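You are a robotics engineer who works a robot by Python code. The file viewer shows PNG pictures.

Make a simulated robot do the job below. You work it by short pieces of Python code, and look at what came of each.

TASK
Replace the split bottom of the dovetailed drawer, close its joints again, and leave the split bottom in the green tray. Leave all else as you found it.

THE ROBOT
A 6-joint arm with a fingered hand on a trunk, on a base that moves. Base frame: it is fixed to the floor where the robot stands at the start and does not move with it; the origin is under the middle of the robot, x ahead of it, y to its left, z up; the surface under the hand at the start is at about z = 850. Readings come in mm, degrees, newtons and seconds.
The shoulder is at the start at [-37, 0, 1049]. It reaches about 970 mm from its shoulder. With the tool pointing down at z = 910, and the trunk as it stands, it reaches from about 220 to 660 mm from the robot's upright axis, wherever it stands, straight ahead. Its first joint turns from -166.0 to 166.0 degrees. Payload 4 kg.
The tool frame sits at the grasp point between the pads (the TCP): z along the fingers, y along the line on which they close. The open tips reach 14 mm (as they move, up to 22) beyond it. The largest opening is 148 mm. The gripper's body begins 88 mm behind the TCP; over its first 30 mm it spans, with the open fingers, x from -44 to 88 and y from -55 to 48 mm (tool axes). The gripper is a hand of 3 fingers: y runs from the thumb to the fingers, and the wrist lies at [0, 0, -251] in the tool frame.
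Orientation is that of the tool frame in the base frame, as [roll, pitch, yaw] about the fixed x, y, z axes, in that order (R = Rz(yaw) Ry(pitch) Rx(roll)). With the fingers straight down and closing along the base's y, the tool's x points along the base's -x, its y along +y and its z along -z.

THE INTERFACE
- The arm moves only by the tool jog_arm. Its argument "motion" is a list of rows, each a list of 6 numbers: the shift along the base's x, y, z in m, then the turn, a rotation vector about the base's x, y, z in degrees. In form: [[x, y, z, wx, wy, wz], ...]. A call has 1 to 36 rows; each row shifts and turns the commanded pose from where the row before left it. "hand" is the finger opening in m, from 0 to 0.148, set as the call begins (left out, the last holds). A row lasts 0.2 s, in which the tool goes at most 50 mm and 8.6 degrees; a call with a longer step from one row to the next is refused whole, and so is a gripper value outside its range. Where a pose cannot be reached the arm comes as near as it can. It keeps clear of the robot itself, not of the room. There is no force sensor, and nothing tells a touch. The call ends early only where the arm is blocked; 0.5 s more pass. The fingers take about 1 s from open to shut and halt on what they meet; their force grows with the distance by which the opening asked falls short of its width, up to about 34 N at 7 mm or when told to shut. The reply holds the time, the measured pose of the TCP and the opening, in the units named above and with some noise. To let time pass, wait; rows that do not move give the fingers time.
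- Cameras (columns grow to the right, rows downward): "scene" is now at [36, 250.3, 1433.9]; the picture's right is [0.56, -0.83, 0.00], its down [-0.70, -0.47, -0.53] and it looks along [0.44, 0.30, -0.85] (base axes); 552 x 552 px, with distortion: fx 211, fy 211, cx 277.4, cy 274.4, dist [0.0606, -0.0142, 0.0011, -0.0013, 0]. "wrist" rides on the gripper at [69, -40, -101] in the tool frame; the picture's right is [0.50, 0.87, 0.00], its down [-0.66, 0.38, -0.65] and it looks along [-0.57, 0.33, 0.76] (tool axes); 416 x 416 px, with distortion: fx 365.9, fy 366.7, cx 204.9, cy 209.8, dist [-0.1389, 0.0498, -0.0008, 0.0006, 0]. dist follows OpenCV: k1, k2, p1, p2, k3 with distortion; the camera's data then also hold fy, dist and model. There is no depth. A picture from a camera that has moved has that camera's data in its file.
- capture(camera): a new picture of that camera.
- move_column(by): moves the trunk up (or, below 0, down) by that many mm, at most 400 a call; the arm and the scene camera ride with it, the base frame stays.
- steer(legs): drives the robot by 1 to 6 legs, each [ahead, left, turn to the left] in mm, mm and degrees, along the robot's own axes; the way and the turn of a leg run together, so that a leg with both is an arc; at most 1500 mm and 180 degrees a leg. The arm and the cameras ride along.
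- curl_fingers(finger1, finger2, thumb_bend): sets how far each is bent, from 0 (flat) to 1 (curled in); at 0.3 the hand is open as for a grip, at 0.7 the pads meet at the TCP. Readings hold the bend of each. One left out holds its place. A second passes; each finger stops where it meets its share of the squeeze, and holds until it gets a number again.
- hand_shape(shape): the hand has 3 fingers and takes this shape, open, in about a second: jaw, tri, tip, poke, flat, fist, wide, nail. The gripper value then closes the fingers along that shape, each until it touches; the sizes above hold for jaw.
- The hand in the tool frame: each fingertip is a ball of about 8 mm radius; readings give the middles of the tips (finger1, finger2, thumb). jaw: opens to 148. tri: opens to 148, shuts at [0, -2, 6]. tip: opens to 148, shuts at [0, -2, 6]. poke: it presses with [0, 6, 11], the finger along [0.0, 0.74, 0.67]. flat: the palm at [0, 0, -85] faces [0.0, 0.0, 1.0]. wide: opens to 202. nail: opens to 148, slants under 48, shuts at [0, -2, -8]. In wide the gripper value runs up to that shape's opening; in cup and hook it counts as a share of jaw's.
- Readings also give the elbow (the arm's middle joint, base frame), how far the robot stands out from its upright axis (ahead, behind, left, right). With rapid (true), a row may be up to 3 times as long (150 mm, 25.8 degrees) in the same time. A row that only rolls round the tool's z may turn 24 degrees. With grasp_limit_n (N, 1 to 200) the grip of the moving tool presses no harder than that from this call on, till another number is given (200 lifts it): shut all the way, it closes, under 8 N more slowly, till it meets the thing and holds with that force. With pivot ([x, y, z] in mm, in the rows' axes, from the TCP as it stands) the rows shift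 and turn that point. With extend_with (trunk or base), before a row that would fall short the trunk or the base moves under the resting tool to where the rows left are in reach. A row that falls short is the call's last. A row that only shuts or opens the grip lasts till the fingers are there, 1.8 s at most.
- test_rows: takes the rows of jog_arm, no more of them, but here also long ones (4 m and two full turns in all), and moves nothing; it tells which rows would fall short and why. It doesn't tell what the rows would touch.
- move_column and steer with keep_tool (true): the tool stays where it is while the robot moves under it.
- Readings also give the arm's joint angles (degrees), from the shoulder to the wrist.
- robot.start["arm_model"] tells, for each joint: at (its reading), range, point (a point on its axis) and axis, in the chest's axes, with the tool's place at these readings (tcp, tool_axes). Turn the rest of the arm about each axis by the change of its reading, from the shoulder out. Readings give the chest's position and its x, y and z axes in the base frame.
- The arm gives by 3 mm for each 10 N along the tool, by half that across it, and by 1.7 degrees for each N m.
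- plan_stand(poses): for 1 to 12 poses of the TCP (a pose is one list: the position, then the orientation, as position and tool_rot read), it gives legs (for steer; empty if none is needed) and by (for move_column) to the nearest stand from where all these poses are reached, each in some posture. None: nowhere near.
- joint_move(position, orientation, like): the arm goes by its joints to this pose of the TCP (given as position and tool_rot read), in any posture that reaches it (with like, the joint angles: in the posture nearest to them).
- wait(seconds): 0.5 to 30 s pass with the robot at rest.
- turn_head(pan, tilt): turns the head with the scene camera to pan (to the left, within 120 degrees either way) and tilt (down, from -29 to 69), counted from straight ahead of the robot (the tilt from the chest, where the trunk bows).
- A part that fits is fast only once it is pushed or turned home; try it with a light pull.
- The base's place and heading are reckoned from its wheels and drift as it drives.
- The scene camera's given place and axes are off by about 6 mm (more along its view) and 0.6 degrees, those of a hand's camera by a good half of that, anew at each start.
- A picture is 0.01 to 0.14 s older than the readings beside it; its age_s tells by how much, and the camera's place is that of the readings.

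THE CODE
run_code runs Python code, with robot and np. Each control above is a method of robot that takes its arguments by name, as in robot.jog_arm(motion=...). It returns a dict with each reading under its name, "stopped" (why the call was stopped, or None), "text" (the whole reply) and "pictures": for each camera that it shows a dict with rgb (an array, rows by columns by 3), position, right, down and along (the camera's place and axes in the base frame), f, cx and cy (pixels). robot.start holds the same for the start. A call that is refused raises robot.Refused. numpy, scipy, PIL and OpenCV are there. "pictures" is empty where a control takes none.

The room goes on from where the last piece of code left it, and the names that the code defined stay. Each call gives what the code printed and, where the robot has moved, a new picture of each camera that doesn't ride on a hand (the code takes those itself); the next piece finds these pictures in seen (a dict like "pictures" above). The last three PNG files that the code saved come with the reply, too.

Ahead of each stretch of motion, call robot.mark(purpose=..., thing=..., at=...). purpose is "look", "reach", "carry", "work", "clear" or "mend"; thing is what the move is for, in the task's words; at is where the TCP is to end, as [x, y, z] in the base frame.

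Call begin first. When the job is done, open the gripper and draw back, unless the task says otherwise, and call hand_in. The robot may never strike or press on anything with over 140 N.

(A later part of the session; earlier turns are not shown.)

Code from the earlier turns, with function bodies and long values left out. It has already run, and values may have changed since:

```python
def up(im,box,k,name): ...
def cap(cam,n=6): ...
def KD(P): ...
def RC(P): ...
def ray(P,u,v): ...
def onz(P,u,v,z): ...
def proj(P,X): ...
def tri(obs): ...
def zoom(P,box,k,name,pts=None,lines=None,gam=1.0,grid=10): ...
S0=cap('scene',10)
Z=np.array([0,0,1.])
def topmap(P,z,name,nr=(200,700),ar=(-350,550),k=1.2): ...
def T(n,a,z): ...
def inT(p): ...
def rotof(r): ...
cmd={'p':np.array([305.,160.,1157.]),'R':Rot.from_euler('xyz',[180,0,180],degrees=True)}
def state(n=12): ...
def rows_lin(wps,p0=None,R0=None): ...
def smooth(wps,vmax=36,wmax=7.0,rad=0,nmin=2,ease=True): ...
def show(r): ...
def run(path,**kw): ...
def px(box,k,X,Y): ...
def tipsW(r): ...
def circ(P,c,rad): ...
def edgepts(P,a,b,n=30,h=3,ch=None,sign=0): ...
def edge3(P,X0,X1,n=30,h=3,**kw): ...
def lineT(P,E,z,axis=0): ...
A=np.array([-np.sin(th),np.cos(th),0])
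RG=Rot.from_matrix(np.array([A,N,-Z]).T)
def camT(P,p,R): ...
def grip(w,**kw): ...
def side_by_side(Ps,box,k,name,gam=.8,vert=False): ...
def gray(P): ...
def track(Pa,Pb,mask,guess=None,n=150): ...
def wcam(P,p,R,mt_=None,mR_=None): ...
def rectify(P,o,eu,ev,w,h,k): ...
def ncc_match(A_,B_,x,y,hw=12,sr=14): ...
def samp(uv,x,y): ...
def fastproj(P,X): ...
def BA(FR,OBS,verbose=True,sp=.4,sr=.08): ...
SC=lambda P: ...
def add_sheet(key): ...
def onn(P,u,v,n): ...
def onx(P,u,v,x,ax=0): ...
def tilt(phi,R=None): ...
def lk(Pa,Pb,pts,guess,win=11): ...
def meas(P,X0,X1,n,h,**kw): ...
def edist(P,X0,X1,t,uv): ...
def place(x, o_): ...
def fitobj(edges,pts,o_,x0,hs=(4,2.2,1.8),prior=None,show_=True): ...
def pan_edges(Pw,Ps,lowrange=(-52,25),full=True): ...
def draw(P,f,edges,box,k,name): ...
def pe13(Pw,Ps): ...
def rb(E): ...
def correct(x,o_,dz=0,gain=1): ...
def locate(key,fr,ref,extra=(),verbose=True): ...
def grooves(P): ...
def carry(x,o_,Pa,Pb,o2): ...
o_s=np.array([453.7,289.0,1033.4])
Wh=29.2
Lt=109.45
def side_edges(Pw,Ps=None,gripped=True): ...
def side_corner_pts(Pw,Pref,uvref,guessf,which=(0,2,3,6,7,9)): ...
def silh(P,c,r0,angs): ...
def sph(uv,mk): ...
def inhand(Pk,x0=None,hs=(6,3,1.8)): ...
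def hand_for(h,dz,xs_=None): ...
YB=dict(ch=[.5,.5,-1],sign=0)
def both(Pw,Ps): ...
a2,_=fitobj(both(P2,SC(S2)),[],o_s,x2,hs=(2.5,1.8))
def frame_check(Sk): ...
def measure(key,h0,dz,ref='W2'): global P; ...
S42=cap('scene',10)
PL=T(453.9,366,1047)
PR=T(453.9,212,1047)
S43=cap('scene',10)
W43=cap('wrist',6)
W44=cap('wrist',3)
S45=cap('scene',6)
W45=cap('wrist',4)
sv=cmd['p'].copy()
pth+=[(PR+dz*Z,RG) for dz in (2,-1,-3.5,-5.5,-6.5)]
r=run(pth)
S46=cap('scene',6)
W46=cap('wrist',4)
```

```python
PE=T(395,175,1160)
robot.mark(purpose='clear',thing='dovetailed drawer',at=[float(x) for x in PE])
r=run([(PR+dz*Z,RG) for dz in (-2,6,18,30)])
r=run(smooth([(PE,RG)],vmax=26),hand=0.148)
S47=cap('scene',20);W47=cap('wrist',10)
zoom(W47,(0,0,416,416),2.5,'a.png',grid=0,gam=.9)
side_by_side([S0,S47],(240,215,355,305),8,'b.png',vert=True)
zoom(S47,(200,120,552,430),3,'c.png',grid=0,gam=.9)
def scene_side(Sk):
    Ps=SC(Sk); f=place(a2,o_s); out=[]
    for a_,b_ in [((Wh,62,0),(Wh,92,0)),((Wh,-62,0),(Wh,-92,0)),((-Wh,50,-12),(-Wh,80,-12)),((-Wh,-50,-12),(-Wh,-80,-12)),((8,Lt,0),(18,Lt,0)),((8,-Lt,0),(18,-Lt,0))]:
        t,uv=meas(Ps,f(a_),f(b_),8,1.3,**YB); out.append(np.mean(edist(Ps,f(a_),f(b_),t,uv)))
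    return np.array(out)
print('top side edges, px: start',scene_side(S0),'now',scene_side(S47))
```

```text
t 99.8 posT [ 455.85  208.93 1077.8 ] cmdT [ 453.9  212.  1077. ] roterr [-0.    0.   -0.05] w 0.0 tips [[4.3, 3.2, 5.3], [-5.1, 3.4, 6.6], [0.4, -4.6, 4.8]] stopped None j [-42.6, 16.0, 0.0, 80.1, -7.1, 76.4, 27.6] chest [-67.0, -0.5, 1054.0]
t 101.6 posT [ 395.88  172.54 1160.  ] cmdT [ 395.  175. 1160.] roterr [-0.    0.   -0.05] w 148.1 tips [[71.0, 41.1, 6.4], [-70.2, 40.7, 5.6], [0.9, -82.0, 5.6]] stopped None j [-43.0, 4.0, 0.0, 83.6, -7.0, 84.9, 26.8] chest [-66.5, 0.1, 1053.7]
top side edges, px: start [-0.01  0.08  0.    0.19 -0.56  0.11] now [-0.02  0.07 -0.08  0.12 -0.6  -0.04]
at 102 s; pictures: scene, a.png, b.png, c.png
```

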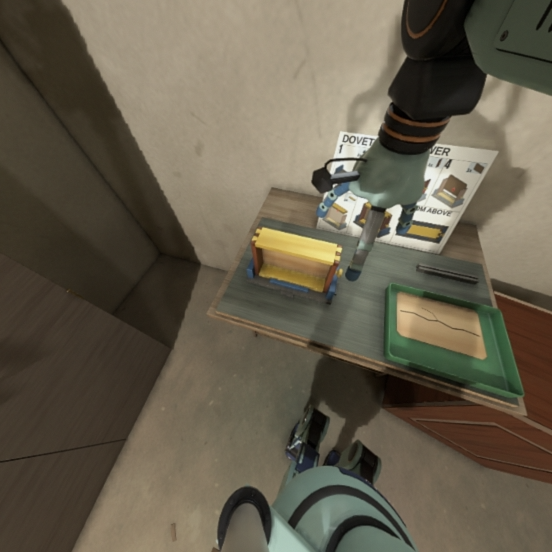

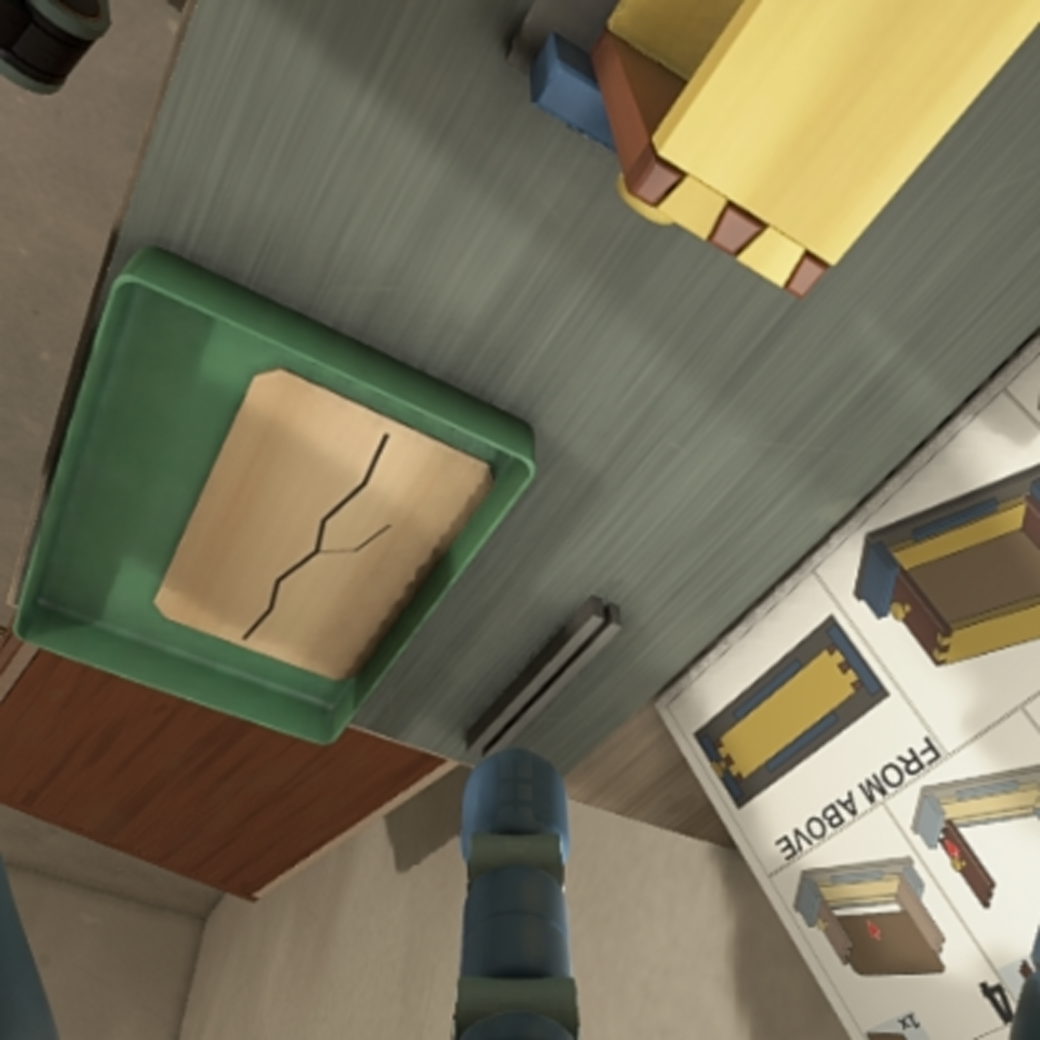

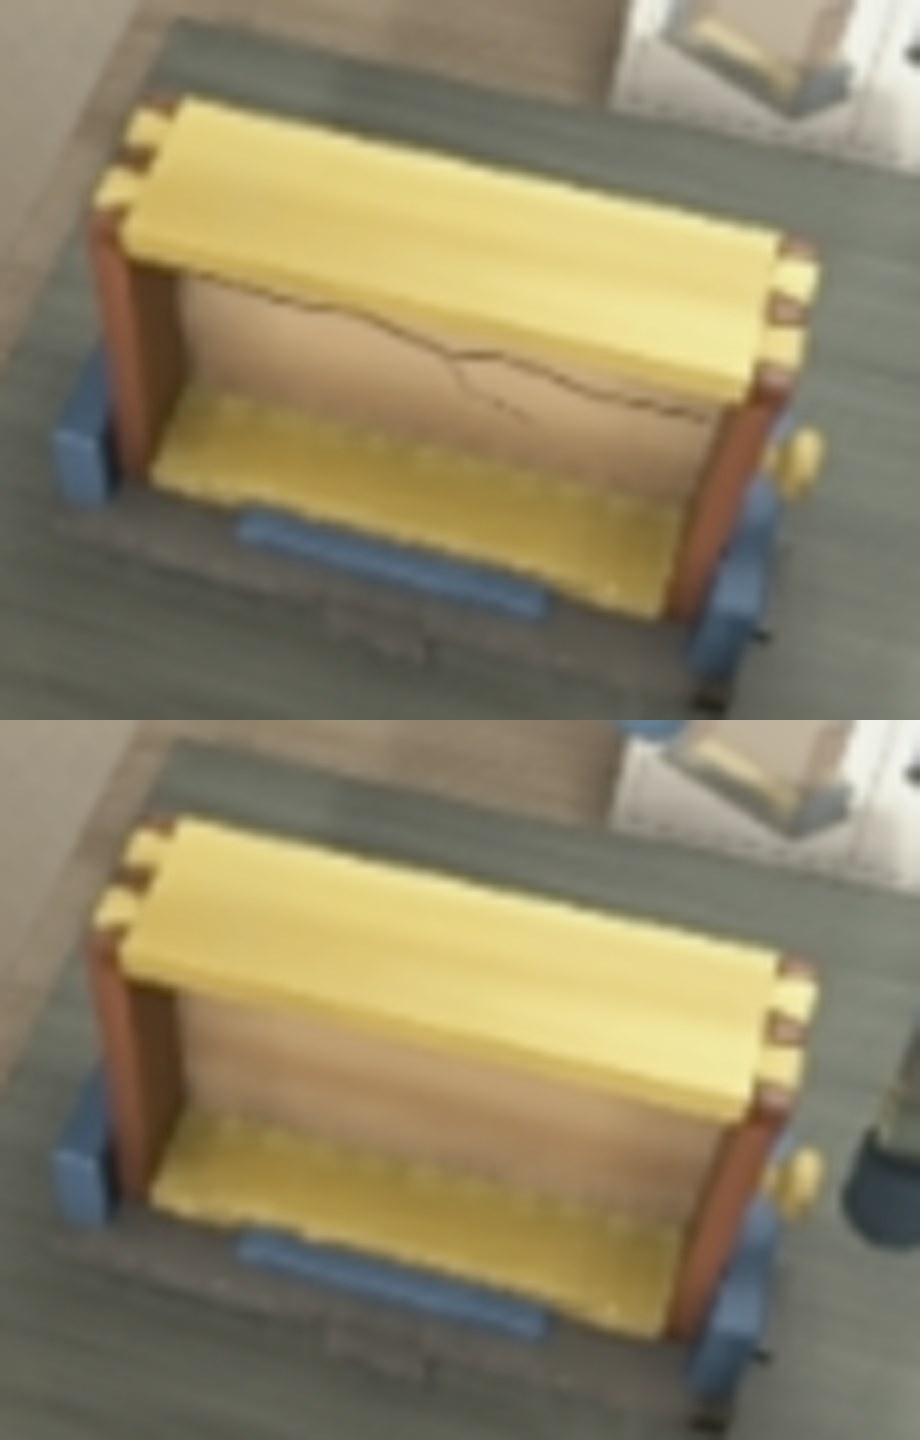

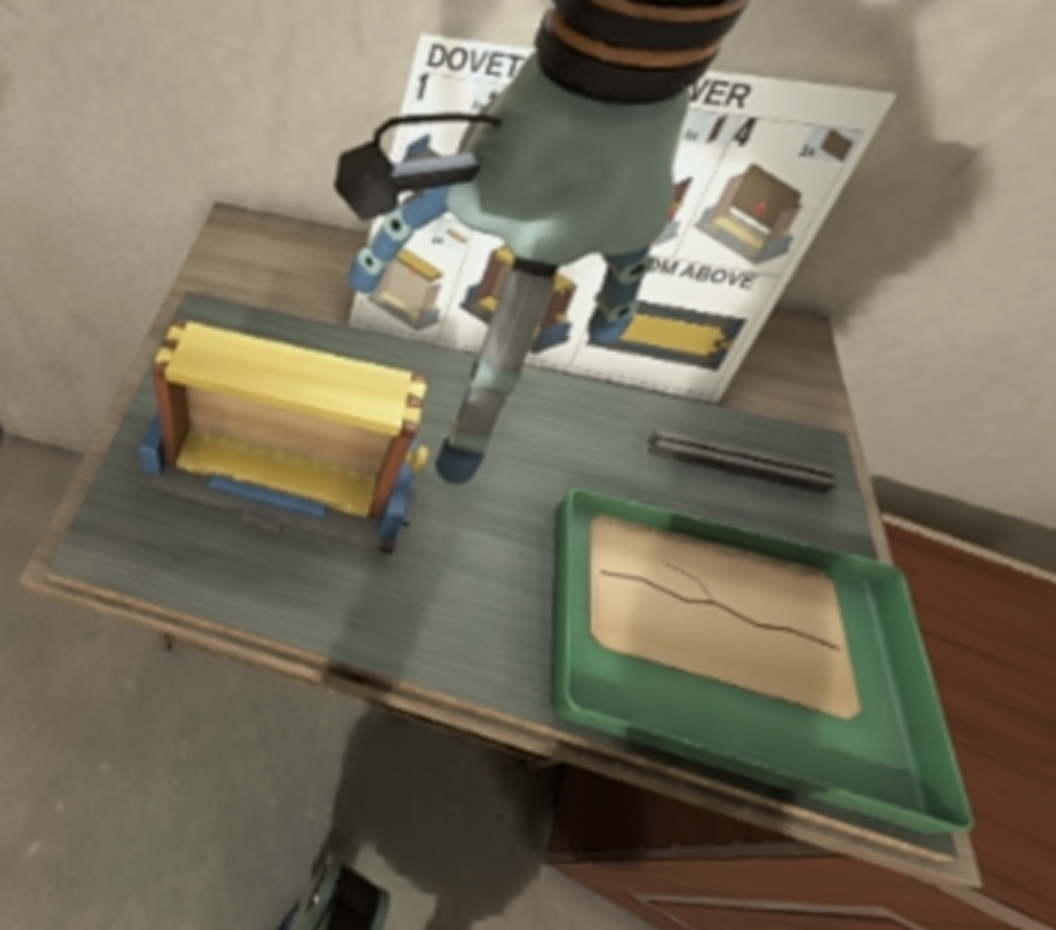

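Request:
hand_in()

```text
Handed in.
```

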